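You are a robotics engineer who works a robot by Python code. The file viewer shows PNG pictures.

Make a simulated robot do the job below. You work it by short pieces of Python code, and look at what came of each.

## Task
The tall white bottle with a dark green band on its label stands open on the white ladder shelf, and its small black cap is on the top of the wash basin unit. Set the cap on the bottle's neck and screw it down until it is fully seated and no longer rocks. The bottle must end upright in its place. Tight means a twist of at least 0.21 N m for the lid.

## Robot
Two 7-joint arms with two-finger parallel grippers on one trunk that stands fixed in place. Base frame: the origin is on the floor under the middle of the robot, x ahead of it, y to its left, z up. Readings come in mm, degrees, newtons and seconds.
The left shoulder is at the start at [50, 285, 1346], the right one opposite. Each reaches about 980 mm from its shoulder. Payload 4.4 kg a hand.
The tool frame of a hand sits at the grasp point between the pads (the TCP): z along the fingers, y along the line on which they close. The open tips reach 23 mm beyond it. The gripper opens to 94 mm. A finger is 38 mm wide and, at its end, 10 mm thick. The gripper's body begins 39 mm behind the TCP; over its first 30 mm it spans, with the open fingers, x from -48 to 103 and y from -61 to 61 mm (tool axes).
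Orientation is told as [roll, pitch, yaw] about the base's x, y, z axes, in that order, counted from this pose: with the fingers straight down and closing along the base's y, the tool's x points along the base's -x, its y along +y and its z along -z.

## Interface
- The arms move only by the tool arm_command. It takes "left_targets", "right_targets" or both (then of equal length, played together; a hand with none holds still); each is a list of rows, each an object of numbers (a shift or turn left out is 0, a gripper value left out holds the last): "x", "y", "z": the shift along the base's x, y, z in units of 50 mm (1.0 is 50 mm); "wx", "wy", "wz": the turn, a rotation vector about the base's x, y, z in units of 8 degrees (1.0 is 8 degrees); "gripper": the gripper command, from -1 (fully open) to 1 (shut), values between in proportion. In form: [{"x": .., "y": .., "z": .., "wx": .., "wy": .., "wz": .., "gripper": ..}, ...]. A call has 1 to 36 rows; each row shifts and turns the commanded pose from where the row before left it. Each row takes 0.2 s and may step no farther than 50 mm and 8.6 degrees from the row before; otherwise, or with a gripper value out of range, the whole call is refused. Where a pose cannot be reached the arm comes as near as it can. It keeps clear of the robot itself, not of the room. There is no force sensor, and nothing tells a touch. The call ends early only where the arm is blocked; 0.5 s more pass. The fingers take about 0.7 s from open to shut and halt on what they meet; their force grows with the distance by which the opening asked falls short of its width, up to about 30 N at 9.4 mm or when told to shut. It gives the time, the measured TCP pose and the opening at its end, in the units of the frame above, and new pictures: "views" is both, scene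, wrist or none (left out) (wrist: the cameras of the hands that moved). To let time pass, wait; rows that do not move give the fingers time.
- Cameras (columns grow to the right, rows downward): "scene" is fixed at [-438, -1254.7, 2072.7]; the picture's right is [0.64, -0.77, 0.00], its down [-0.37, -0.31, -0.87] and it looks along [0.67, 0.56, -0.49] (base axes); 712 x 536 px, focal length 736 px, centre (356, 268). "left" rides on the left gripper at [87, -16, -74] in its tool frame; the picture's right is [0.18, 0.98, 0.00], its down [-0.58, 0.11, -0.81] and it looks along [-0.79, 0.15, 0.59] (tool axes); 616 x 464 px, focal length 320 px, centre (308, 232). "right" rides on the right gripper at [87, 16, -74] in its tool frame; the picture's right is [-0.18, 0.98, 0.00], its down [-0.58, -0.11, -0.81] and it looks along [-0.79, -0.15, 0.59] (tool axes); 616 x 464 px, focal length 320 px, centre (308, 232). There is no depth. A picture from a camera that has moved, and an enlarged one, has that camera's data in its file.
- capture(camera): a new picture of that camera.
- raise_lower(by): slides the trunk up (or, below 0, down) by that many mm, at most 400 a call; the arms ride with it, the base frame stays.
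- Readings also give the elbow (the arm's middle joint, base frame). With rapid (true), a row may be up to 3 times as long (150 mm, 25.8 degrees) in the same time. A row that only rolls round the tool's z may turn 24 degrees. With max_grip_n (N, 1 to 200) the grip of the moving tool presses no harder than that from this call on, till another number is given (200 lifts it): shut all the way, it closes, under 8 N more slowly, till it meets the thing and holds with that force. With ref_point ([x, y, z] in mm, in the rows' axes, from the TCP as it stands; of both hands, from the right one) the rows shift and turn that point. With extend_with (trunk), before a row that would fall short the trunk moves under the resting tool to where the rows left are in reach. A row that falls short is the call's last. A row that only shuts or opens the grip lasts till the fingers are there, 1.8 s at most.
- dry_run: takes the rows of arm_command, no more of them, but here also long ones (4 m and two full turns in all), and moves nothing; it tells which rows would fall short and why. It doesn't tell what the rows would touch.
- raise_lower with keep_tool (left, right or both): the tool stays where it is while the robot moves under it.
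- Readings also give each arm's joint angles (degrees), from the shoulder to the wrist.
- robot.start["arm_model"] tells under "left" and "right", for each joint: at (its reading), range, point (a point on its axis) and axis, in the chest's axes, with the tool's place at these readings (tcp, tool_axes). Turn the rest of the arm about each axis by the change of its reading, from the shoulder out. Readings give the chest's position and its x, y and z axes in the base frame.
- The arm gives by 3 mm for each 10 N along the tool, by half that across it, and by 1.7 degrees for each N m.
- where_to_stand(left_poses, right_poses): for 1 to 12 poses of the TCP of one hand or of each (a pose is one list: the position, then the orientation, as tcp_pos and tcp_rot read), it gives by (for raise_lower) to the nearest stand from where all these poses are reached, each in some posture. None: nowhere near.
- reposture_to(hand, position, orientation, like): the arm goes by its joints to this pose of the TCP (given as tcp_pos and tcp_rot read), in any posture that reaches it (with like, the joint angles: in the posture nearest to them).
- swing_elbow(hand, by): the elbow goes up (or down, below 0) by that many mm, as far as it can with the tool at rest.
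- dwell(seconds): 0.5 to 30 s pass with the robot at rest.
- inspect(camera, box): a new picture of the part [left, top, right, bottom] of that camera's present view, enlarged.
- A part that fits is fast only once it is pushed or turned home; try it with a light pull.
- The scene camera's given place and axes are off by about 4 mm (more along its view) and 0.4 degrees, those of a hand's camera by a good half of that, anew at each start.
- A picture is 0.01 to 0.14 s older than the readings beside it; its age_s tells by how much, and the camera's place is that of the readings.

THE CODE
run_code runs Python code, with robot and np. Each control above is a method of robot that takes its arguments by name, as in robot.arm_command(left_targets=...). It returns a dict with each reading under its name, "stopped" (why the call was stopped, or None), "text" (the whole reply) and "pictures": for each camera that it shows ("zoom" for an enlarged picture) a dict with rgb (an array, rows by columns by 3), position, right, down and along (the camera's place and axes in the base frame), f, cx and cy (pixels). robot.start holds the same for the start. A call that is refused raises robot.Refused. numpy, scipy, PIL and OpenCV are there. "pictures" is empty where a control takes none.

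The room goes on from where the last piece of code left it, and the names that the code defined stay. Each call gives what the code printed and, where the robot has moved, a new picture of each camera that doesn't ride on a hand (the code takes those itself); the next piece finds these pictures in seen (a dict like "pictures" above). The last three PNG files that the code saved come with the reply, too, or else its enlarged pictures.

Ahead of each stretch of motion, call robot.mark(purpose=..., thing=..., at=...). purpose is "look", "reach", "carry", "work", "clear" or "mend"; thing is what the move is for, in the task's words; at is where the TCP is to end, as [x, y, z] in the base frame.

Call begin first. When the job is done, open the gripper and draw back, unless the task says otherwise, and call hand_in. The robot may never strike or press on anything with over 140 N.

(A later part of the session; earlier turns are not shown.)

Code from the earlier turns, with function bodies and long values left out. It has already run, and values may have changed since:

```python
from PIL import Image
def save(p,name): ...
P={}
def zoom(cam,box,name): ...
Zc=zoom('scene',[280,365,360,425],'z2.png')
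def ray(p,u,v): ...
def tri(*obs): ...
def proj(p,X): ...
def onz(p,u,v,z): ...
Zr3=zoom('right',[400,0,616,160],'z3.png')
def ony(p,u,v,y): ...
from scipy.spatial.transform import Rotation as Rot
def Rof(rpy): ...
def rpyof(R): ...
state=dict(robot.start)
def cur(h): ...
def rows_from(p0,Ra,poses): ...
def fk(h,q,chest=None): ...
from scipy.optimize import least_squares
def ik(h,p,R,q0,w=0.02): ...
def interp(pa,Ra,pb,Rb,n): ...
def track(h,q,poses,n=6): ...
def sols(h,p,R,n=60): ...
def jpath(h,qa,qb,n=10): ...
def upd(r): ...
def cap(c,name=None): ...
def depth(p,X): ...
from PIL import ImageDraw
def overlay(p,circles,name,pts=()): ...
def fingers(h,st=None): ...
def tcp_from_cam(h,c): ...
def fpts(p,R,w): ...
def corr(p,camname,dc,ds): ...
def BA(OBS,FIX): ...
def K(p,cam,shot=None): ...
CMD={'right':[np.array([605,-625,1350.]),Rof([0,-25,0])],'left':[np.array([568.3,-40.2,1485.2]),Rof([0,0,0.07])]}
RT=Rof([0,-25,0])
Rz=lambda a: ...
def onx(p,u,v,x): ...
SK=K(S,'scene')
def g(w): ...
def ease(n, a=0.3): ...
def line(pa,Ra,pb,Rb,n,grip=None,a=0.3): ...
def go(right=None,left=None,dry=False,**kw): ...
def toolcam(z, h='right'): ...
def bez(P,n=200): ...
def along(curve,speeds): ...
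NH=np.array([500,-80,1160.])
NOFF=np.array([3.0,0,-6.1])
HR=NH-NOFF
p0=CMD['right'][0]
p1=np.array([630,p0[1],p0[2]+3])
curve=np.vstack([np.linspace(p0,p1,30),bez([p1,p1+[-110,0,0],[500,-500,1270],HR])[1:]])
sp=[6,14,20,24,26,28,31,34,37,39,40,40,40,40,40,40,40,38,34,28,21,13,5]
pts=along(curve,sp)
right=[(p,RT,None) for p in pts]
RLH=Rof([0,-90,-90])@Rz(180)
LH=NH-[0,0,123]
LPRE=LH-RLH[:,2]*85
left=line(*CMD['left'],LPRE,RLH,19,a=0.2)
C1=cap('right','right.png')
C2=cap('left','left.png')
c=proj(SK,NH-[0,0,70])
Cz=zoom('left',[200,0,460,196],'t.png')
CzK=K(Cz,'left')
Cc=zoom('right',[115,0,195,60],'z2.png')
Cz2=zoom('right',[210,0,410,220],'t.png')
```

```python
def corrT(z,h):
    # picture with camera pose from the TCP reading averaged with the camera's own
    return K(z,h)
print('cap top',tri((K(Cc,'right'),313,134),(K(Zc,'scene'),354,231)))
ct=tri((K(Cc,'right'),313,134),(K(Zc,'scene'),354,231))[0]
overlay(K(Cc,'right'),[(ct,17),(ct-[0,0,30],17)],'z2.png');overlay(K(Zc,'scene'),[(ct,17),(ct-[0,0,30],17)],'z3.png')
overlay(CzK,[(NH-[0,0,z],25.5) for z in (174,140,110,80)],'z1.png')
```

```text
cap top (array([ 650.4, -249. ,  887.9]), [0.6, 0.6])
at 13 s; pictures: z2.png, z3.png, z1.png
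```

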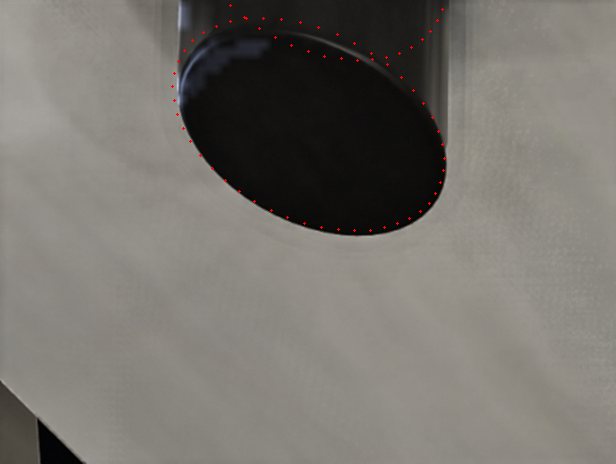

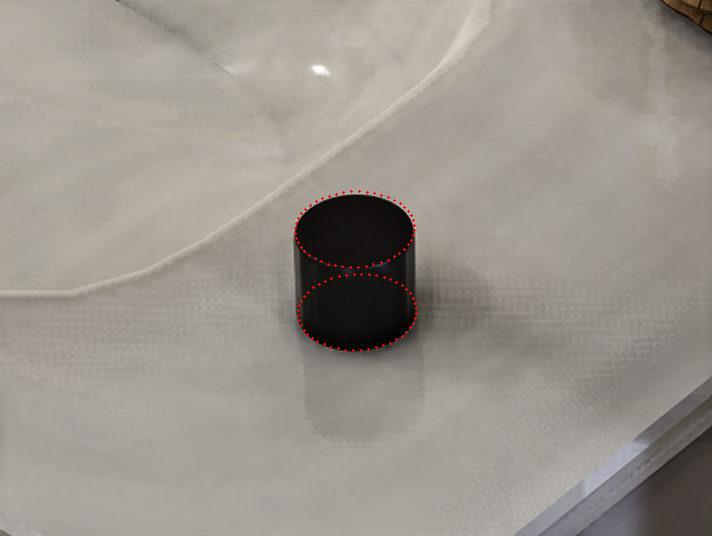

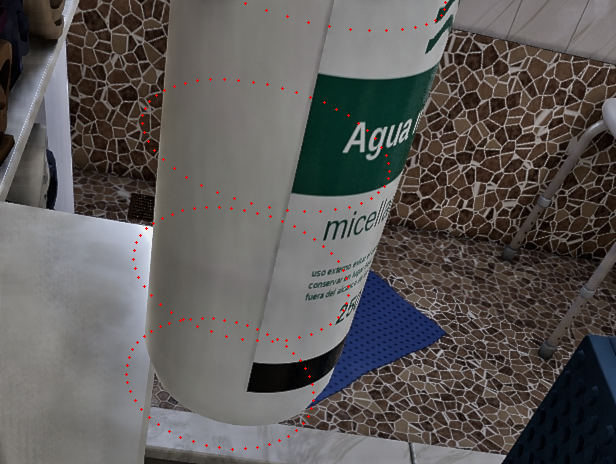

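```python
def fitcyl(p,edge,x0,r=None,z0=0):
    rays=[ray(p,*e) for e in edge]
    def f(x):
        c=np.array([x[0],x[1],z0]);a=np.array([x[2],x[3],1.]);a/=np.linalg.norm(a)
        rr=r if r else x[4]
        res=[]
        for o,d in rays:
            n=np.cross(d,a);n/=np.linalg.norm(n);res.append(abs((c-o)@n)-rr)
        return np.r_[res,x[2]*2,x[3]*2,(x[4]-25.5)*.01]
    s=least_squares(f,np.r_[x0,0,0,25.5]);return s.x.round(3),s.fun.round(2)
im=np.asarray(Cz['rgb']).astype(float)
save(Cz,'z1.png')
def worldcam(z,h,p,R):
    q=toolcam(z,h);q=dict(q);q['position']=p+R@q['position']
    for k in('right','down','along'): q[k]=R@q[k]
    return q
CzW=worldcam(Cz,'left',*CMD['left'])
edge=[(170,5),(161,120),(153,230),(148,320),(461,10),(421,140),(383,245),(349,335)]
print(fitcyl(CzW,edge,[500,-80],25.5,1037));print(fitcyl(CzK,edge,[500,-80],25.5,1037))
L1=zoom('left',[70,80,230,260],'t.png');L2=zoom('left',[390,125,550,290],'t.png')
overlay(toolcam(L1,'left'),[],'z2.png',fpts(np.zeros(3),np.eye(3),95.4));overlay(toolcam(L2,'left'),[],'z3.png',fpts(np.zeros(3),np.eye(3),95.4))
overlay(Cz,[],'z1.png',[ray(Cz,*e)[0]+100*ray(Cz,*e)[1] for e in edge])
```

```text
(array([498.264, -80.215,   0.01 ,   0.032,  25.5  ]), array([-0.11,  0.07,  0.16, -0.13, -0.43,  0.49,  0.26, -0.33,  0.02,  0.06,  0.  ]))
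(array([496.174, -81.752,   0.011,   0.034,  25.5  ]), array([-0.11,  0.07,  0.16, -0.13, -0.43,  0.49,  0.26, -0.33,  0.02,  0.07,  0.  ]))
at 13 s; pictures: z2.png, z3.png, z1.png
```

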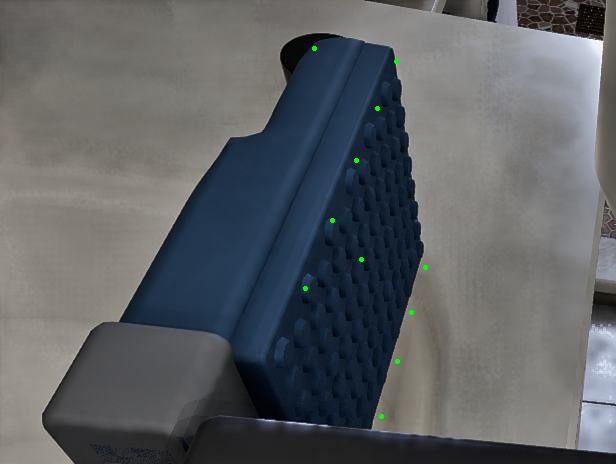

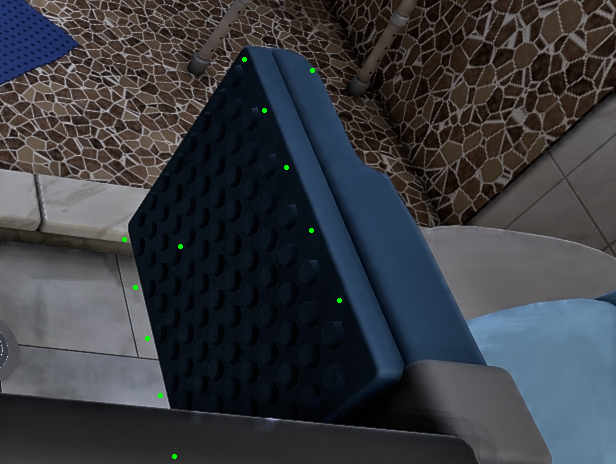

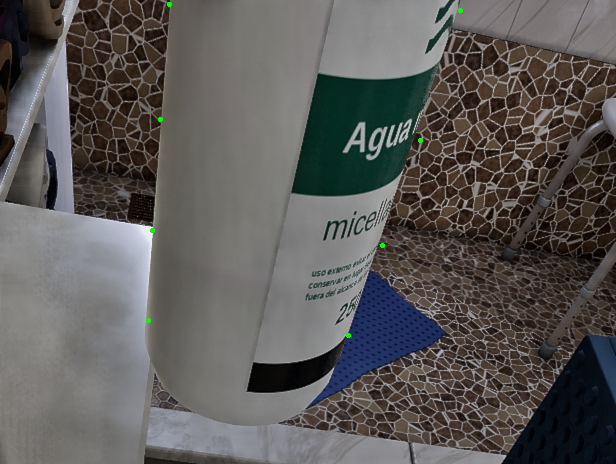

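```python
LH=np.array([498.6,-80,1037.])
robot.mark(purpose='reach',thing='tall white bottle with a dark green band',at=LH.tolist())
ps=line(*CMD['left'],LH,RLH,6)
ps=[(p,R,g(w)) for (p,R,_),w in zip(ps,[94,90,84,78,72,68])]
r=go(left=ps)
D0=cap('left','left0.png')
Dz0=zoom('right',[210,0,410,220],'t.png')
overlay(toolcam(D0,'left'),[(np.array([x,0,0.]),25.5,Rot.from_euler('y',90,degrees=True).as_matrix()) for x in(-40,0,30)],'z1.png')
cap('right','right.png');
```

```text
stopped: None t 14.0
left [499.2, -79.6, 1036.6] [157.4, 89.7, -112.5] 68.0 [39.0, 22.9, -68.6, 95.2, -46.8, 27.2, -88.7] [304.2, 431.7, 1043.4]
right [497.4, -80.4, 1165.5] [0.1, -24.9, -0.1] 24.0 [69.8, 28.6, -74.2, 122.1, 52.4, -102.4, 83.7] [406.5, -467.8, 1222.8]
chest [-0.3, 0.3, 1345.2]
["left joints allow a turn about the tool's z of: [100.0, -350.0]"]
at 14 s; pictures: scene, t.png, z1.png, right.png
```

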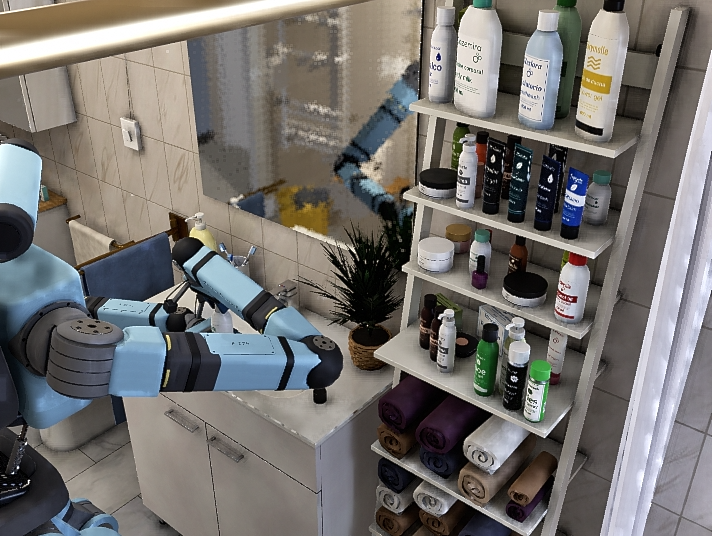

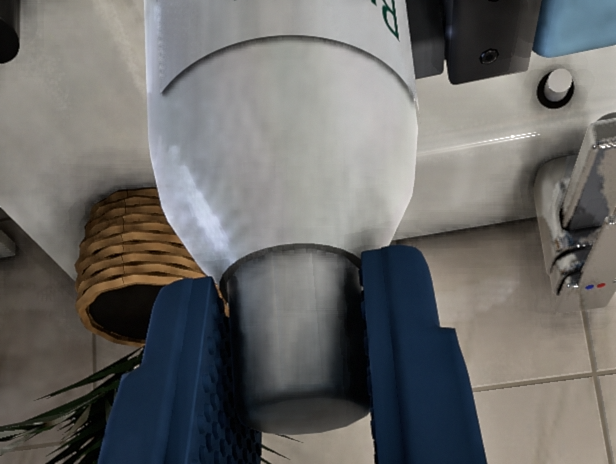

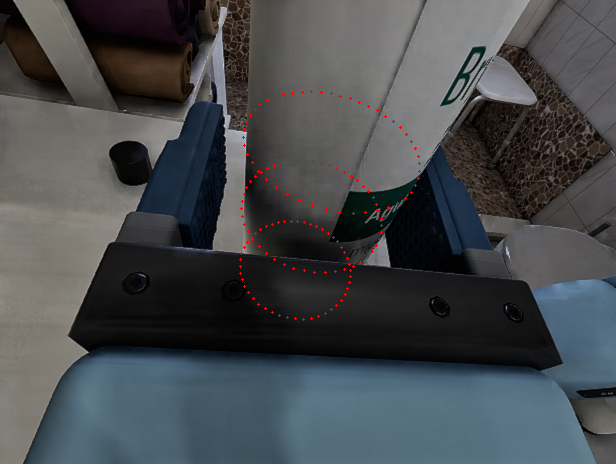

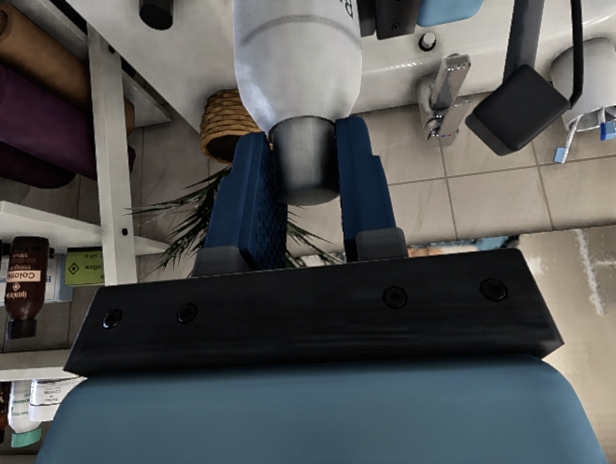

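```python
LH=LH+[-0.5,0,0]
r=go(left=[(LH,RLH,g(60)),(LH,RLH,1.0)],max_grip_n=30)
D1=cap('left','left.png');Dz1=zoom('right',[210,0,410,220],'z1.png')
Lc=zoom('left',[95,125,175,195],'z2.png')
```

```text
stopped: None t 15.3
left [498.7, -79.2, 1036.9] [-162.7, 89.9, -72.5] 49.2 [39.1, 23.0, -68.7, 95.4, -47.1, 27.0, -88.5] [307.0, 431.9, 1047.7]
right [497.5, -80.4, 1165.4] [0.1, -24.9, -0.1] 24.0 [69.8, 28.6, -74.2, 122.1, 52.3, -102.4, 83.7] [406.5, -467.8, 1222.8]
chest [-0.3, 0.4, 1345.2]
["left joints allow a turn about the tool's z of: [100.0, -350.0]"]
at 15 s; pictures: scene, left.png, z1.png, z2.png
```

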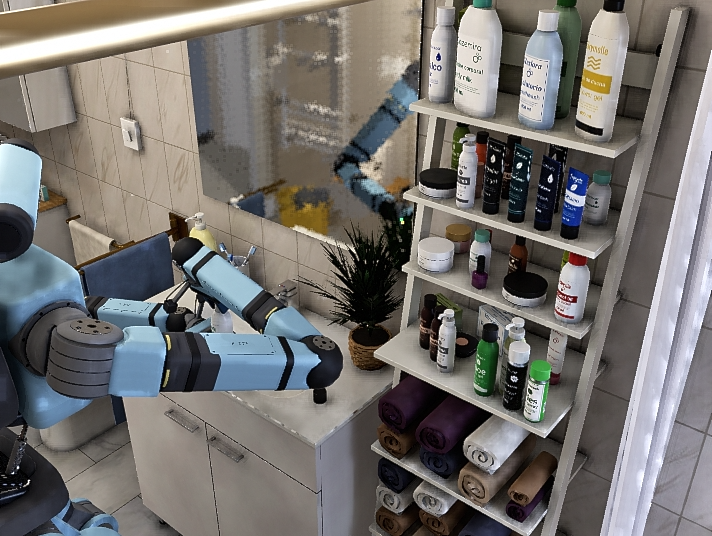

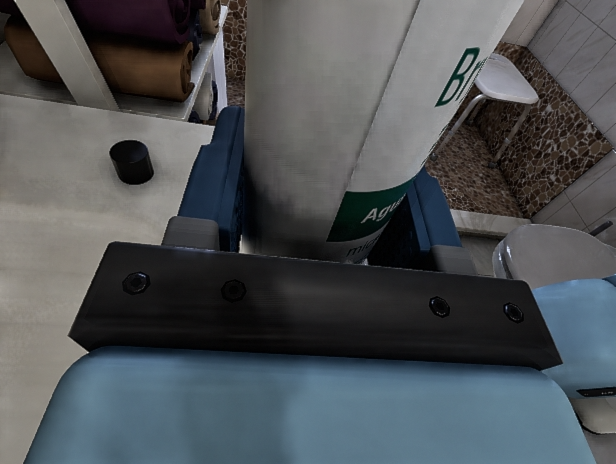

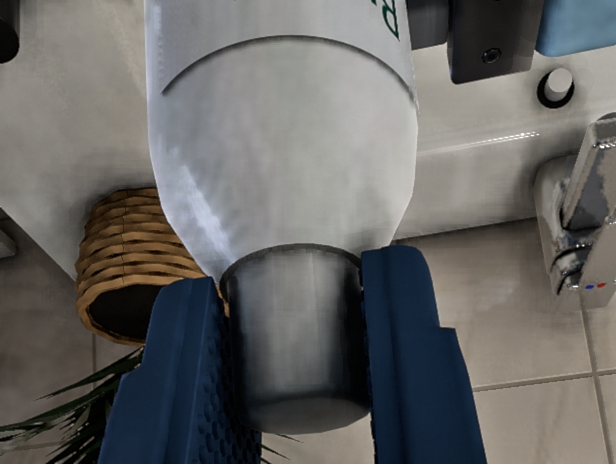

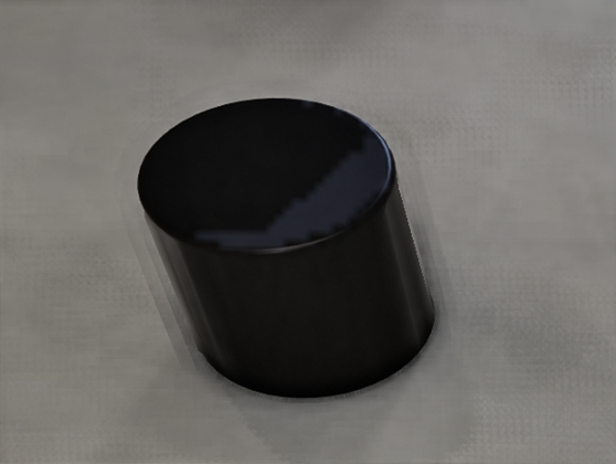

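```python
LcW=worldcam(Lc,'left',*CMD['left'])
print('cap',tri((K(Cc,'right'),313,134),(K(Zc,'scene'),354,231),(LcW,267,175)))
Pl=zoom('scene',[290,210,430,380],'z1.png')
save(P['left'],'z2.png')
RR=[(338,137),(411,143),(287,195),(389,226),(565,264)]
Zr3K=K(Zr3,'right','0');PlK=K(Pl,'scene');L0K=K(P['left'],'left','L0')
im1=Image.open('z1.png');d1=ImageDraw.Draw(im1);im2=Image.open('z2.png').crop((0,0,308,232)).resize((924,696));d2=ImageDraw.Draw(im2)
for (u,v),col in zip(RR[:3],['red','lime','cyan']):
    for z in range(950,1300,50):
        Xp=onz(Zr3K,u,v,z);a=proj(PlK,Xp);d1.ellipse([a[0]-2,a[1]-2,a[0]+2,a[1]+2],fill=col);d1.text((a[0]+3,a[1]),str(z),fill=col)
        a=proj(L0K,Xp)*3;d2.ellipse([a[0]-2,a[1]-2,a[0]+2,a[1]+2],fill=col);d2.text((a[0]+3,a[1]),str(z),fill=col)
    print(col,[onz(Zr3K,u,v,z).round().tolist() for z in (1000,1050,1100,1150)])
im1.save('z1.png');im2.save('z2.png')
```

```text
cap (array([ 649.5, -249.8,  889.8]), [1.6, 1.3, 2.0])
red [[699.0, -228.0, 1000.0], [672.0, -255.0, 1050.0], [644.0, -281.0, 1100.0], [617.0, -308.0, 1150.0]]
lime [[710.0, -185.0, 1000.0], [682.0, -215.0, 1050.0], [654.0, -246.0, 1100.0], [626.0, -276.0, 1150.0]]
cyan [[730.0, -247.0, 1000.0], [700.0, -272.0, 1050.0], [670.0, -297.0, 1100.0], [640.0, -322.0, 1150.0]]
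at 15 s; pictures: z1.png, z2.png
```

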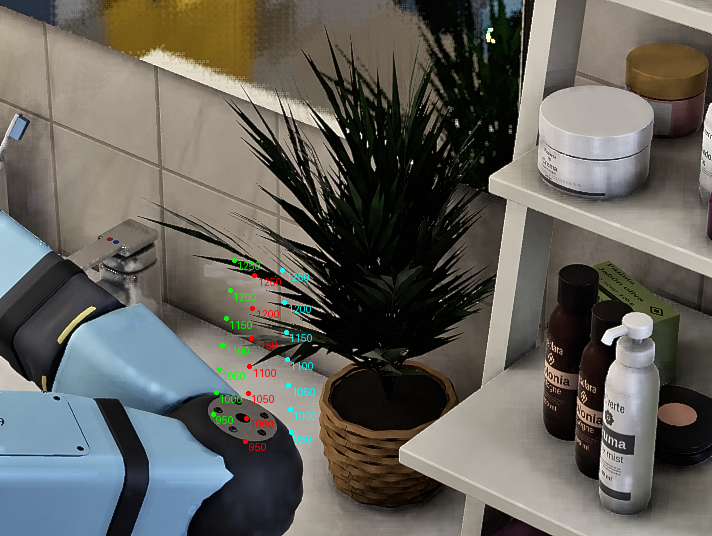

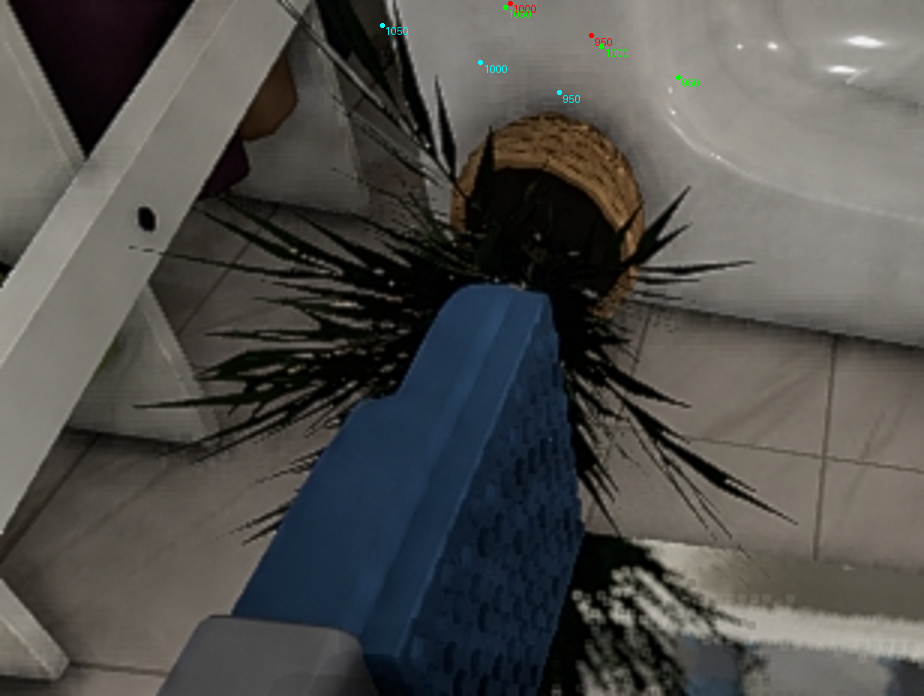

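```python
Pl2=zoom('scene',[318,280,388,340],'t.png');Pl2K=K(Pl2,'scene')
def bright(p,gam=0.5): return Image.fromarray((255*(np.asarray(p['rgb'])/255.)**gam).astype(np.uint8))
im1=bright(Pl2,.7);d1=ImageDraw.Draw(im1)
RR=[(338,137),(411,143),(287,195),(389,226),(403,247)]
cols=['red','lime','cyan','yellow','magenta']
for (u,v),col in zip(RR,cols):
    for z in range(1000,1250,25):
        Xp=onz(Zr3K,u,v,z);a=proj(Pl2K,Xp);d1.ellipse([a[0]-1.5,a[1]-1.5,a[0]+1.5,a[1]+1.5],fill=col)
        if z%50==0:d1.text((a[0]+3,a[1]),str(z),fill=col)
im1.save('z1.png')
Pr=zoom('right',[110,70,350,290],'t.png');PrK=K(Pr,'right');im1=bright(Pr,.7);d1=ImageDraw.Draw(im1)
for (u,v),col in zip(RR,cols):
    for z in range(1000,1250,25):
        Xp=onz(Zr3K,u,v,z);a=proj(PrK,Xp);d1.ellipse([a[0]-1.5,a[1]-1.5,a[0]+1.5,a[1]+1.5],fill=col)
        if z%50==0:d1.text((a[0]+3,a[1]),str(z),fill=col)
im1.save('z2.png')
im1=bright(Zr3,.7);im1.save('z3.png')
```

```text
at 15 s; pictures: t.png, z2.png, z3.png
```

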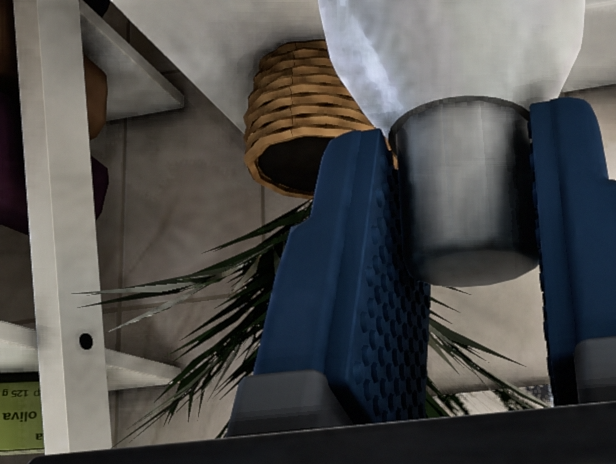

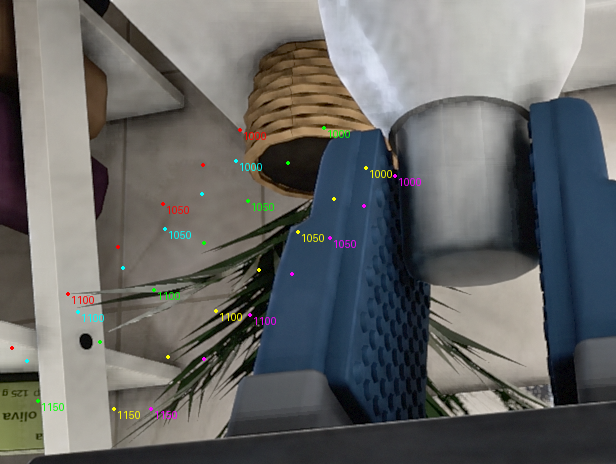

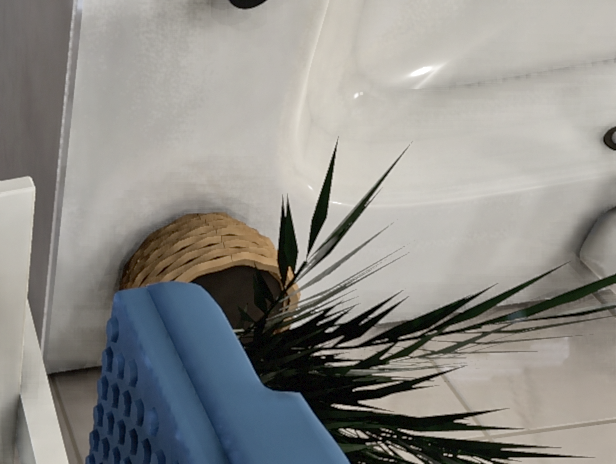

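```python
L0z=lambda u,v:(L0K,u/3,v/3)
print('t1',tri((Zr3K,338,137),(PrK,72,293)))
print('t2',tri((Zr3K,411,143),(PrK,110,330)))
print('t3',tri((Zr3K,287,195),(PrK,83,306)),tri((Zr3K,287,195),L0z(395,0)),tri((Zr3K,283,195),L0z(437,77)))
print('hub',tri((Zr3K,290,283),L0z(450,180)),tri((Zr3K,290,283),(PrK,215,282)))
print('t4',tri((Zr3K,389,226),(PrK,200,252)),tri((Zr3K,389,226),(PrK,173,352)))
im1=bright(Pl2,.6);d1=ImageDraw.Draw(im1)
for (u,v),col in zip(RR+[(290,283)],cols+['white']):
    for z in range(1000,1250,25):
        Xp=onz(Zr3K,u,v,z);a=proj(Pl2K,Xp);d1.ellipse([a[0]-1.5,a[1]-1.5,a[0]+1.5,a[1]+1.5],fill=col)
        if z%50==0:d1.text((a[0]+3,a[1]),str(z),fill=col)
im1.save('z1.png')
q=state['right_joint angles'];w=fk('right',q)[2]
c=proj(SK,w[5]);W=zoom('scene',[int(c[0]-40),int(c[1]-30),int(c[0]+40),int(c[1]+30)],'t.png');WK=K(W,'scene')
Rc=np.array([WK['right'],WK['down'],WK['along']]).T
overlay(WK,[(w[5],40,Rc)],'z2.png',[w[5]])
```

```text
t1 (array([ 645.4, -280.5, 1099. ]), [0.4, 0.4])
t2 (array([ 642.4, -258.2, 1119.6]), [0.3, 0.3])
t3 (array([ 671.4, -295.6, 1096.8]), [0.1, 0.1]) (array([ 697. , -268.8, 1043.1]), [5.9, 5.9]) (array([ 723. , -260.3, 1023. ]), [6.6, 6.6])
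hub (array([ 761.8, -254.2, 1050.5]), [4.7, 4.7]) (array([ 741.5, -266.1, 1069.2]), [1.4, 1.4])
t4 (array([ 696.8, -239.1, 1078.9]), [13.1, 13.1]) (array([ 681.5, -254.5, 1122.4]), [0.0, 0.0])
at 15 s; pictures: z1.png, t.png, z2.png
```

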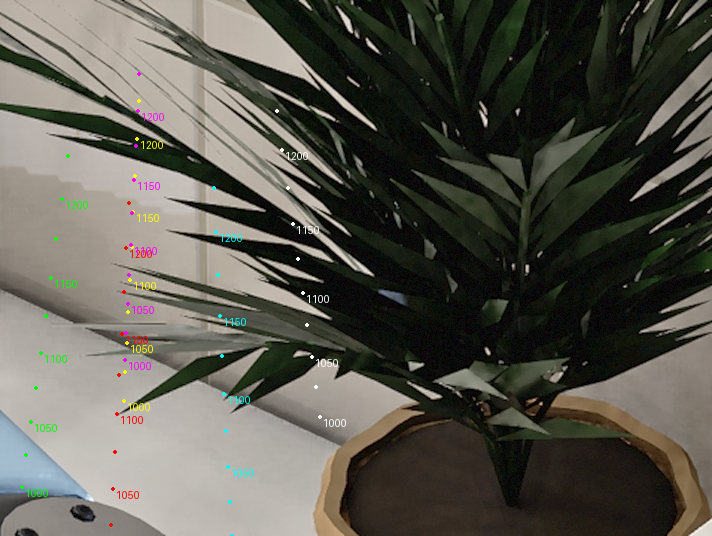

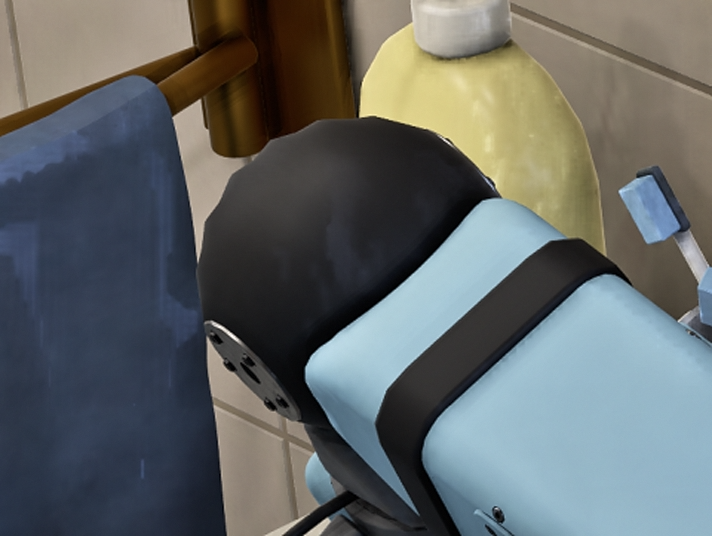

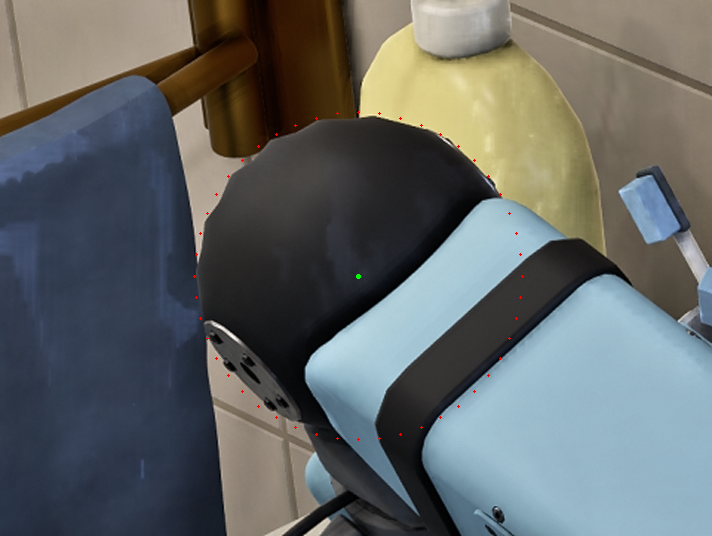

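```python
robot.mark(purpose='clear',thing='tall white bottle with a dark green band',at=(HR+[0,-10,45]).tolist())
r=go(right=[(HR,RT,g(46))])
E1=zoom('right',[210,0,410,220],'t.png');E1W=worldcam(E1,'right',*CMD['right'])
overlay(E1W,[(NH,12),(NH-[0,0,23.5],12),(NH-[0,0,62],25.5)],'z1.png')
E2=zoom('right',[250,100,360,215],'z2.png')
E3=cap('left','left.png')
```

```text
stopped: None t 16.1
left [498.7, -79.8, 1034.4] [148.4, 90.0, -121.5] 49.2 [39.1, 23.0, -68.8, 95.4, -47.1, 27.0, -88.5] [307.0, 431.9, 1047.7]
right [498.4, -80.0, 1167.1] [0.1, -24.9, -0.1] 45.6 [69.9, 28.6, -74.1, 122.1, 52.5, -102.5, 83.6] [406.5, -467.8, 1222.8]
chest [-0.3, 0.4, 1345.2]
["right joints allow a turn about the tool's z of: [100.0, -280.0]"]
at 16 s; pictures: scene, z1.png, z2.png, left.png
```

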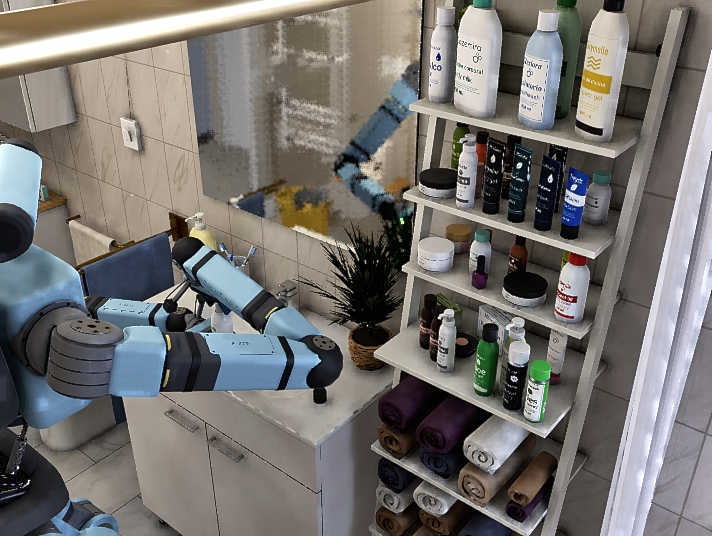

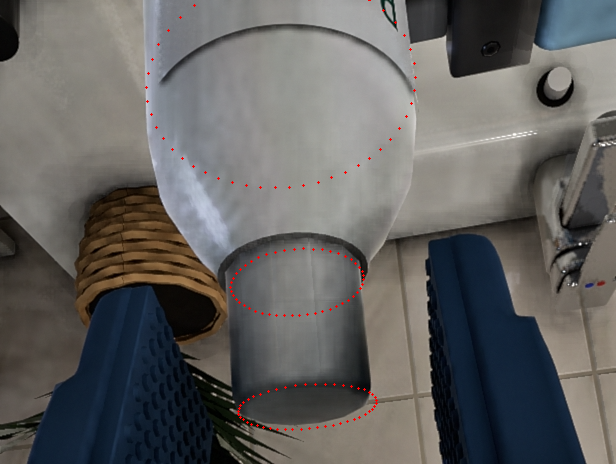

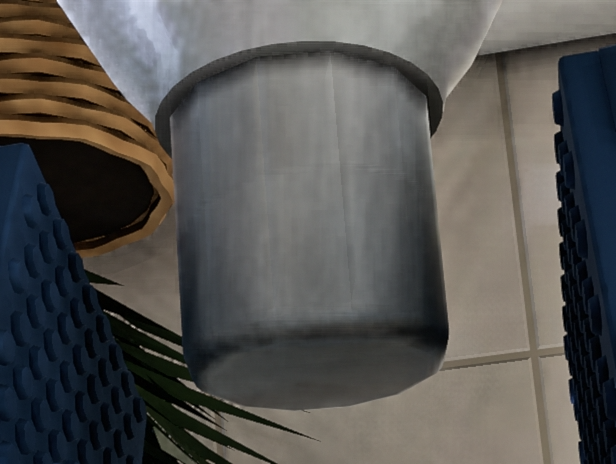

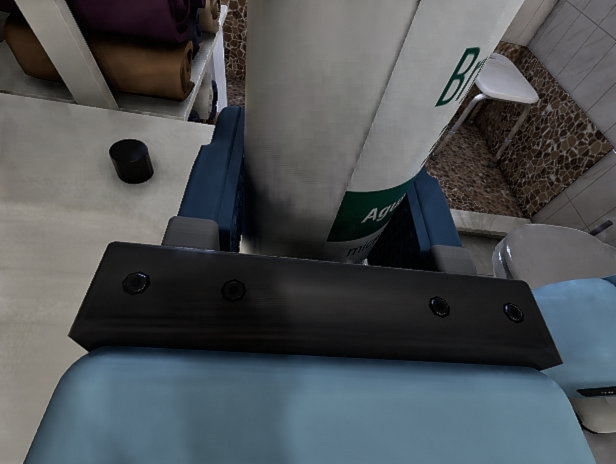

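```python
from scipy.interpolate import CubicSpline,PchipInterpolator
CT=np.array([649.7,-249.7,889.3])
CG=np.array([649.7,-249.7,888.0])
leafs=[((645,-280.5,1099),(745,-264,1066)),((642,-258,1120),(745,-264,1066)),((671,-296,1097),(750,-262,1062)),((681,-254,1122),(755,-258,1060))]
LP=np.vstack([np.linspace(a,b,15) for a,b in leafs])
def segd(P,a,b):
    t=np.clip((P-a)@(b-a)/((b-a)@(b-a)),0,1);return np.linalg.norm(P-(a+t[:,None]*(b-a)),axis=1).min()
def check(poses,q=None):
    q=np.array(state['right_joint angles'] if q is None else q,float)
    for ps in poses:
        q,e=ik('right',ps[0],ps[1],q);_,_,pts,_=fk('right',q)
        camp=ps[0]+ps[1]@[87,16,-74]
        bot=np.linspace(NH-[0,0,175],NH,10)
        print(ps[0].round(),rpyof(ps[1]).round(),'leaf',round(min(segd(LP,pts[5],pts[3]),segd(LP,pts[5],ps[0]))-40),round(np.linalg.norm(LP-camp,axis=1).min()-28),'cam-bottle',round(np.linalg.norm(bot-camp,axis=1).min()-28-25),'tcp-bottle',round(np.linalg.norm(bot-ps[0],axis=1).min()),q.round())
curve=np.vstack([np.linspace(HR,HR+[-6,0,22],8),bez([HR+[-6,0,22],HR+[-16,0,60],[510,-200,1290],[560,-250,1130],[550,-250,900],[590,-249.7,895],CG+[-25,0,3]])[1:],np.linspace(CG+[-25,0,3],CG,8)[1:]])
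sp=[9,18,22,26,31,36,40,42,42,42,42,42,40,36,30,24,19,14,9,5]
pts=along(curve,sp)
pit=np.interp(np.arange(len(sp)),[0,9,18],[-25,-25,0])
right=[(p,Rof([0,a,0]),g(58)) for p,a in zip(pts,pit)]
check(right);go(right,dry=True)
```

```text
[ 495.  -80. 1174.] [  0. -25.   0.] leaf 197 305 cam-bottle 71 tcp-bottle 15 [  70.   29.  -74.  123.   53. -103.   84.]
[ 491.  -80. 1190.] [  0. -25.   0.] leaf 204 313 cam-bottle 82 tcp-bottle 31 [  72.   28.  -73.  123.   55. -105.   84.]
[ 490.  -90. 1206.] [  0. -25.   0.] leaf 203 313 cam-bottle 90 tcp-bottle 49 [  73.   29.  -71.  124.   57. -106.   84.]
[ 494. -110. 1217.] [  0. -25.   0.] leaf 191 304 cam-bottle 93 tcp-bottle 65 [  73.   32.  -69.  125.   59. -106.   82.]
[ 502. -136. 1216.] [  0. -25.   0.] leaf 169 285 cam-bottle 92 tcp-bottle 80 [  73.   36.  -68.  125.   59. -104.   79.]
[ 512. -163. 1201.] [  0. -25.   0.] leaf 140 259 cam-bottle 86 tcp-bottle 93 [  71.   40.  -69.  125.   58. -100.   76.]
[ 522. -185. 1175.] [  0. -25.   0.] leaf 111 233 cam-bottle 80 tcp-bottle 109 [ 68.  44. -70. 125.  56. -96.  73.]
[ 531. -203. 1142.] [  0. -25.   0.] leaf 86 210 cam-bottle 81 tcp-bottle 127 [ 66.  46. -71. 123.  53. -92.  71.]
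[ 539. -216. 1108.] [  0. -25.   0.] leaf 72 193 cam-bottle 87 tcp-bottle 142 [ 63.  48. -73. 122.  50. -88.  69.]
[ 547. -227. 1072.] [  0. -25.   0.] leaf 71 184 cam-bottle 92 tcp-bottle 154 [ 60.  49. -74. 119.  47. -83.  68.]
[ 554. -235. 1036.] [  0. -22.   0.] leaf 76 178 cam-bottle 96 tcp-bottle 164 [ 58.  49. -75. 115.  47. -80.  66.]
[ 562. -241.  999.] [  0. -19.   0.] leaf 77 178 cam-bottle 99 tcp-bottle 173 [ 56.  48. -76. 111.  48. -78.  64.]
[ 570. -245.  964.] [  0. -17.   0.] leaf 74 178 cam-bottle 100 tcp-bottle 181 [ 55.  46. -77. 106.  49. -75.  61.]
[ 580. -248.  934.] [  0. -14.   0.] leaf 65 180 cam-bottle 101 tcp-bottle 193 [ 54.  44. -78. 101.  50. -73.  59.]
[ 592. -249.  909.] [  0. -11.   0.] leaf 55 180 cam-bottle 102 tcp-bottle 207 [ 53.  42. -78.  95.  53. -72.  55.]
[ 608. -250.  895.] [ 0. -8.  0.] leaf 41 174 cam-bottle 104 tcp-bottle 220 [ 54.  40. -78.  90.  55. -73.  52.]
[ 625. -250.  891.] [ 0. -6.  0.] leaf 26 161 cam-bottle 106 tcp-bottle 231 [ 54.  37. -78.  85.  59. -74.  49.]
[ 637. -250.  890.] [ 0. -3.  0.] leaf 15 149 cam-bottle 110 tcp-bottle 238 [ 55.  35. -78.  81.  62. -75.  46.]
[ 645. -250.  889.] [0. 0. 0.] leaf 8 140 cam-bottle 113 tcp-bottle 243 [ 56.  34. -77.  77.  64. -77.  43.]
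[ 650. -250.  888.] [0. 0. 0.] leaf 7 139 cam-bottle 115 tcp-bottle 246 [ 56.  33. -77.  76.  64. -77.  43.]
right_targets 20 max step 37.9 max turn 2.8
every row is in reach
at 16 s; pictures: scene
```

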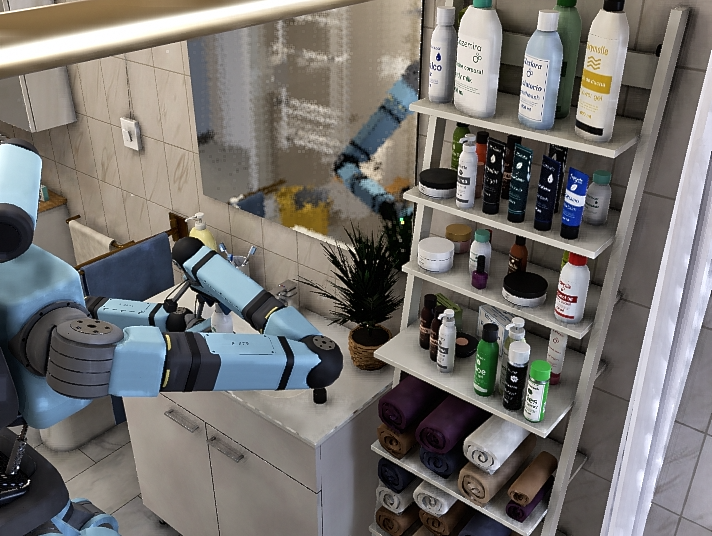

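```python
PC=np.array([610,-249.7,897.])
curve=np.vstack([np.linspace(HR,HR+[-6,0,22],8),bez([HR+[-6,0,22],HR+[-16,0,60],[510,-200,1290],[560,-250,1130],[550,-250,905],PC])[1:]])
sp=[9,18,22,26,31,36,40,42,42,42,42,42,38,32,24,15,6]
pts=along(curve,sp)
pit=np.interp(np.arange(len(sp)),[0,9,16],[-25,-25,-8])
right=[(p,Rof([0,a,0]),g(46 if i<3 else 58)) for i,(p,a) in enumerate(zip(pts,pit))]
print(pts[:5].round())
robot.mark(purpose='reach',thing='small black cap',at=CG.tolist())
r=go(right)
G0=cap('right','right.png');cap('left','left.png')
c=proj(SK,[640,-250,990]);Gs=zoom('scene',[int(c[0]-100),int(c[1]-75),int(c[0]+100),int(c[1]+75)],'z1.png')
```

```text
[[ 495.  -80. 1174.]
 [ 490.  -80. 1191.]
 [ 490.  -91. 1208.]
 [ 494. -112. 1219.]
 [ 503. -140. 1219.]]
stopped: None t 19.8
left [499.0, -79.7, 1034.5] [172.0, 90.1, -98.0] 49.2 [39.0, 23.0, -68.7, 95.3, -47.1, 27.1, -88.7] [303.6, 433.7, 1045.7]
right [611.3, -249.4, 897.8] [-0.1, -8.0, 0.0] 58.1 [58.5, 39.9, -85.3, 89.4, 58.9, -69.5, 53.9] [334.4, -540.9, 1173.4]
chest [1.3, -0.5, 1347.2]
["right joints allow a turn about the tool's z of: [170.0, -230.0]"]
at 20 s; pictures: scene, right.png, left.png, z1.png
```

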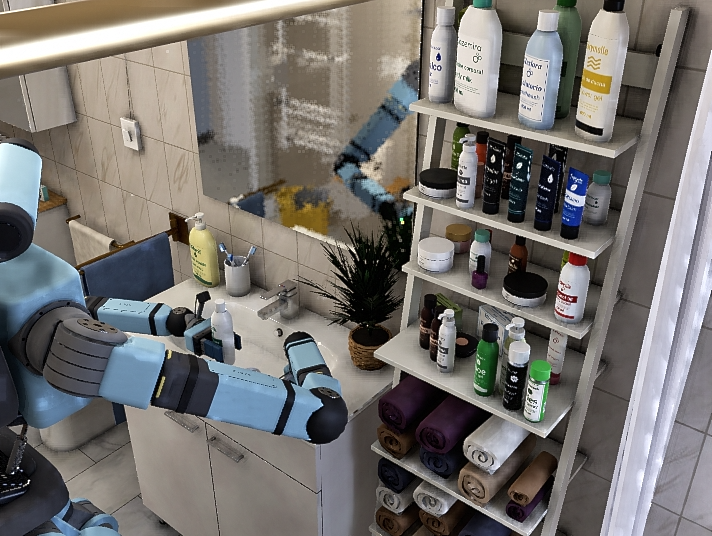

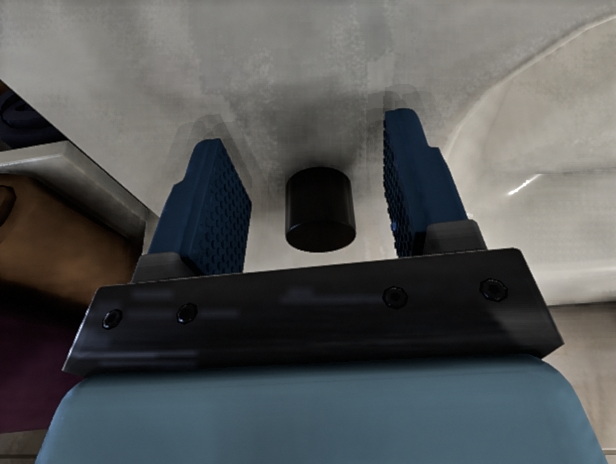

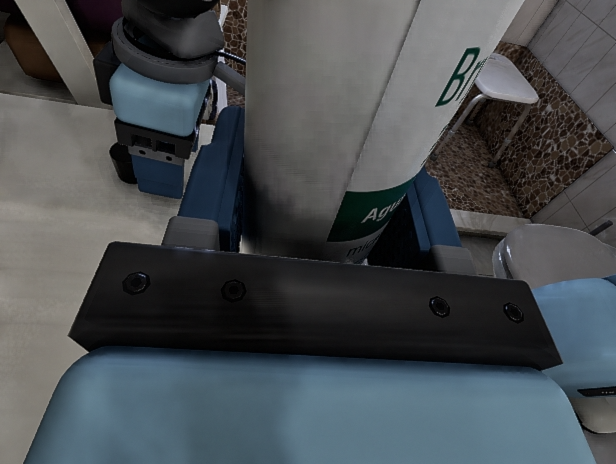

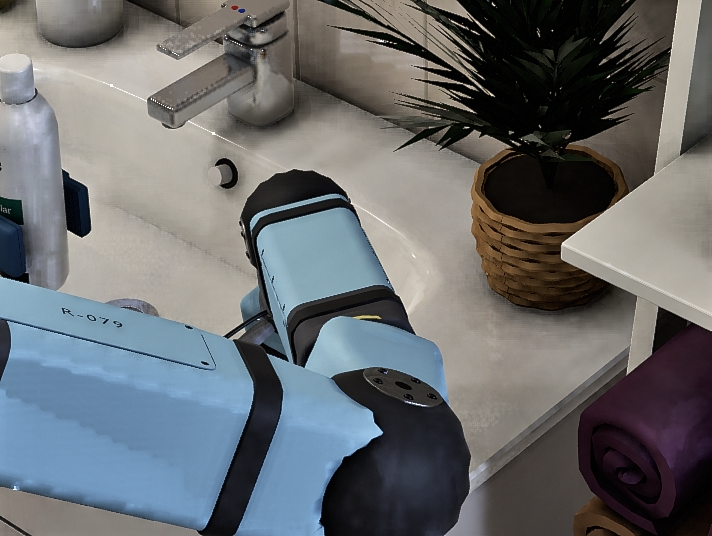

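```python
Gz=zoom('right',[255,155,385,262],'t.png')
pm,Rm=cur('right')
GzW=worldcam(Gz,'right',(pm+CMD['right'][0])/2,CMD['right'][1])
im=overlay(GzW,[(CT,17),(CT-[0,0,30],17)],'z1.png')
bright(Gz,.6).save('z2.png')
c=proj(SK,NH-[0,0,70]);Ns=zoom('scene',[int(c[0]-60),int(c[1]-45),int(c[0]+60),int(c[1]+45)],'t.png')
overlay(K(Ns,'scene'),[(NH-[0,0,2],12),(NH-[0,0,25.5],12),(NH-[0,0,64],25.5),(NH-[0,0,150],25.5)],'z3.png')
Image.open('z1.png').save('z1.png');Image.open('z2.png').save('z2.png');Image.open('z3.png').save('z3.png')
```

```text
at 20 s; pictures: z1.png, z2.png, z3.png
```

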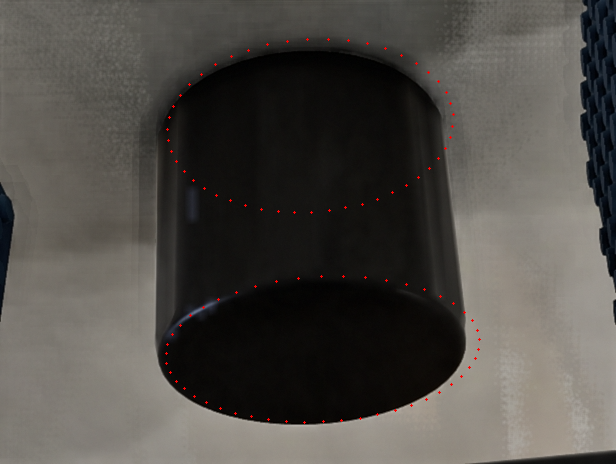

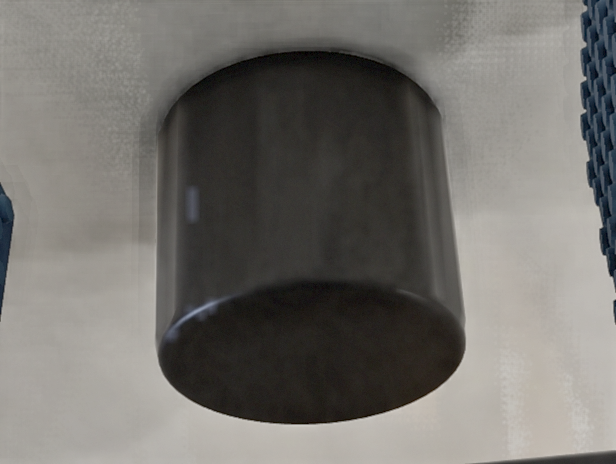

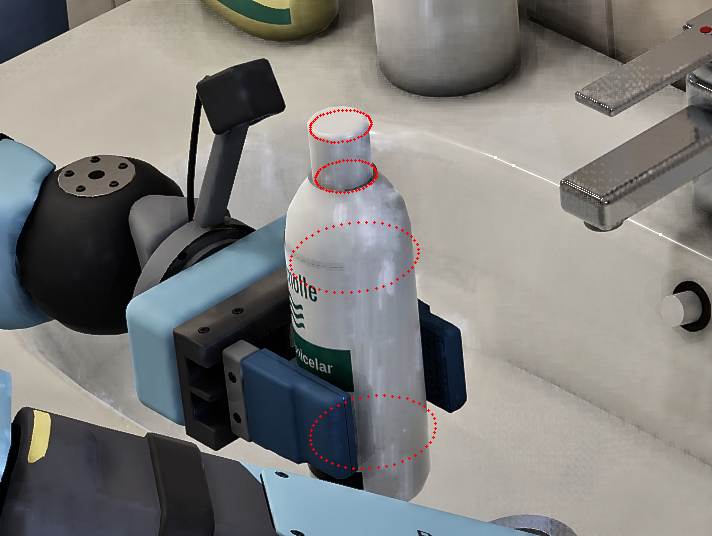

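```python
CG=np.array([649.0,-250.8,887.5]);RV=Rof([0,0,0])
ps=line(*CMD['right'],CG,RV,5)
ps=[(p,R,g(w)) for (p,R,_),w in zip(ps,[58,56,52,48,46])]
r=go(ps)
H0=zoom('right',[230,110,390,262],'t.png')
pm,Rm=cur('right')
overlay(toolcam(H0),[(np.array([0,0,-1.5]),17),(np.array([0,0,27.]),17)],'z1.png')
c=proj(SK,[660,-250,1040]);Gs=zoom('scene',[int(c[0]-60),int(c[1]-45),int(c[0]+60),int(c[1]+45)],'z2.png')
Hl=zoom('left',[70,90,200,200],'z3.png')
```

```text
stopped: None t 21.7
left [498.8, -79.9, 1034.6] [-179.7, 90.0, -89.7] 48.9 [39.1, 23.0, -68.8, 95.4, -47.1, 27.0, -88.5] [305.5, 432.2, 1045.7]
right [649.6, -252.2, 887.5] [0.2, 0.0, 0.1] 45.4 [60.7, 34.2, -85.1, 76.4, 68.9, -73.0, 44.2] [362.7, -503.8, 1168.7]
chest [1.6, 1.2, 1345.6]
["right joints allow a turn about the tool's z of: [130.0, -220.0]"]
at 22 s; pictures: scene, z1.png, z2.png, z3.png
```

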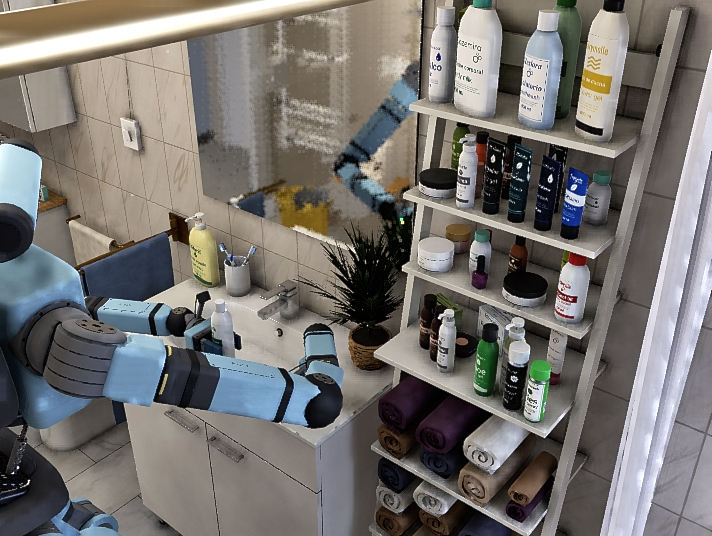

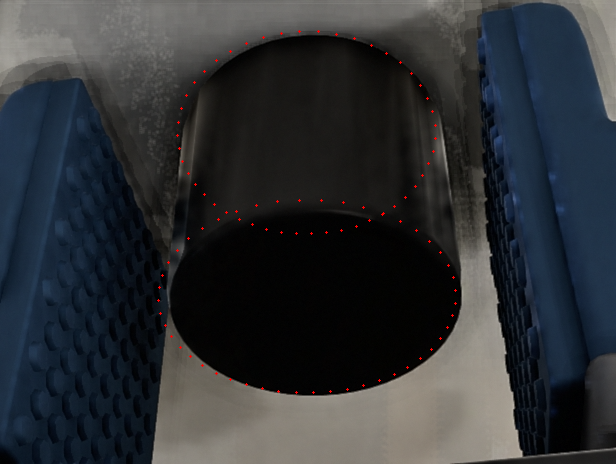

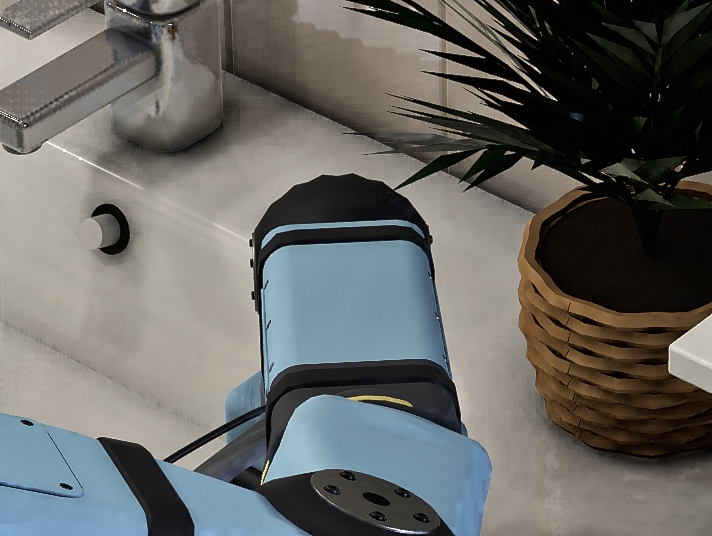

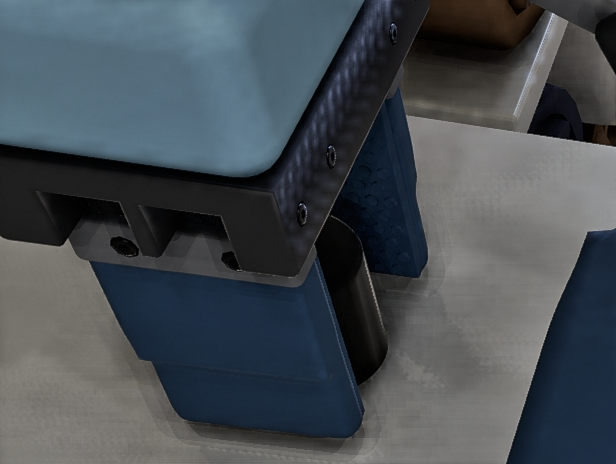

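```python
import cv2
from scipy.spatial import ConvexHull
from scipy.ndimage import map_coordinates,gaussian_filter
def refine(p,pts,center,L=7):
    # snap rough outline points to the strongest edge along the direction from center
    im=gaussian_filter(np.asarray(p['rgb']).astype(float).mean(2)**.5,1.0);out=[]
    for u,v in pts:
        n=np.array([u,v],float)-center;n/=np.linalg.norm(n);s=np.linspace(-L,L,8*L+1)
        pr=map_coordinates(im,[v+s*n[1]-.5,u+s*n[0]-.5],order=1);gr=np.abs(np.gradient(pr));k=gr.argmax()
        out.append(np.array([u,v])+s[k]*n)
    return np.array(out)
ang=np.linspace(0,2*np.pi,120,endpoint=False)
def cylhull(p,c,r,hgt,R=np.eye(3)):
    ring=np.c_[r*np.cos(ang),r*np.sin(ang),0*ang]
    Pn=np.vstack([ring,ring+[0,0,hgt]])@R.T+c
    d=Pn-p['position'];z=d@p['along'];uv=np.c_[p['cx']+p['f']*(d@p['right'])/z,p['cy']+p['f']*(d@p['down'])/z]
    return ConvexHull(uv).equations
def hulld(eq,pts): return (np.array(pts)@eq[:,:2].T+eq[:,2]).max(1)
eH=refine(H0,[(310,35),(260,44),(215,72),(360,42),(405,68),(181,160),(176,230),(445,160),(455,240),(171,305),(186,343),(225,376),(275,392),(320,395),(375,386),(420,363),(452,328),(461,292)],np.array([312,215.]))
eG=refine(Gz,[(310,51),(250,60),(195,87),(370,58),(415,83),(157,170),(156,280),(447,170),(458,270),(158,355),(180,388),(235,415),(300,423),(360,416),(420,393),(458,362)],np.array([310,240.]))
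H0t=toolcam(H0)
for r0 in (16.5,16.75,17):
    s=least_squares(lambda x:hulld(cylhull(H0t,x[:3],r0,x[3]),eH),[0,0,-1,28.]);print(r0,s.x.round(2),np.abs(s.fun).max().round(1))
pG=np.array([610.7,-249.6,897.4]);RG=Rof([-0.05,-8,0]);pH=np.array([649.4,-251.6,887.5]);RH=Rof([0.1,0,0.05])
GW=worldcam(Gz,'right',pG,RG);HW=worldcam(H0,'right',pH,RH)
s=least_squares(lambda x:np.r_[hulld(cylhull(HW,x[:3],x[4],-x[3]),eH),hulld(cylhull(GW,x[:3],x[4],-x[3]),eG)],[650,-250,889,28.,17]);print(s.x.round(2),np.abs(s.fun).max().round(1))
print(tcp_from_cam('right',H0)[0],tcp_from_cam('right',Gz)[0])
overlay(H0t,[],'z1.png',fpts(np.zeros(3),np.eye(3),46.5))
```

```text
16.5 [ 1.75  1.18 -3.38 27.51] 3.1
16.75 [ 0.49  0.97 -2.31 27.93] 3.1
17 [-0.77  0.76 -1.23 28.34] 3.1
[ 649.59 -250.84  889.38   28.52   16.84] 3.7
[ 649.7675234  -249.36865942  887.21081331] [ 611.59505148 -247.56816327  897.65575859]
at 22 s; pictures: z1.png
```

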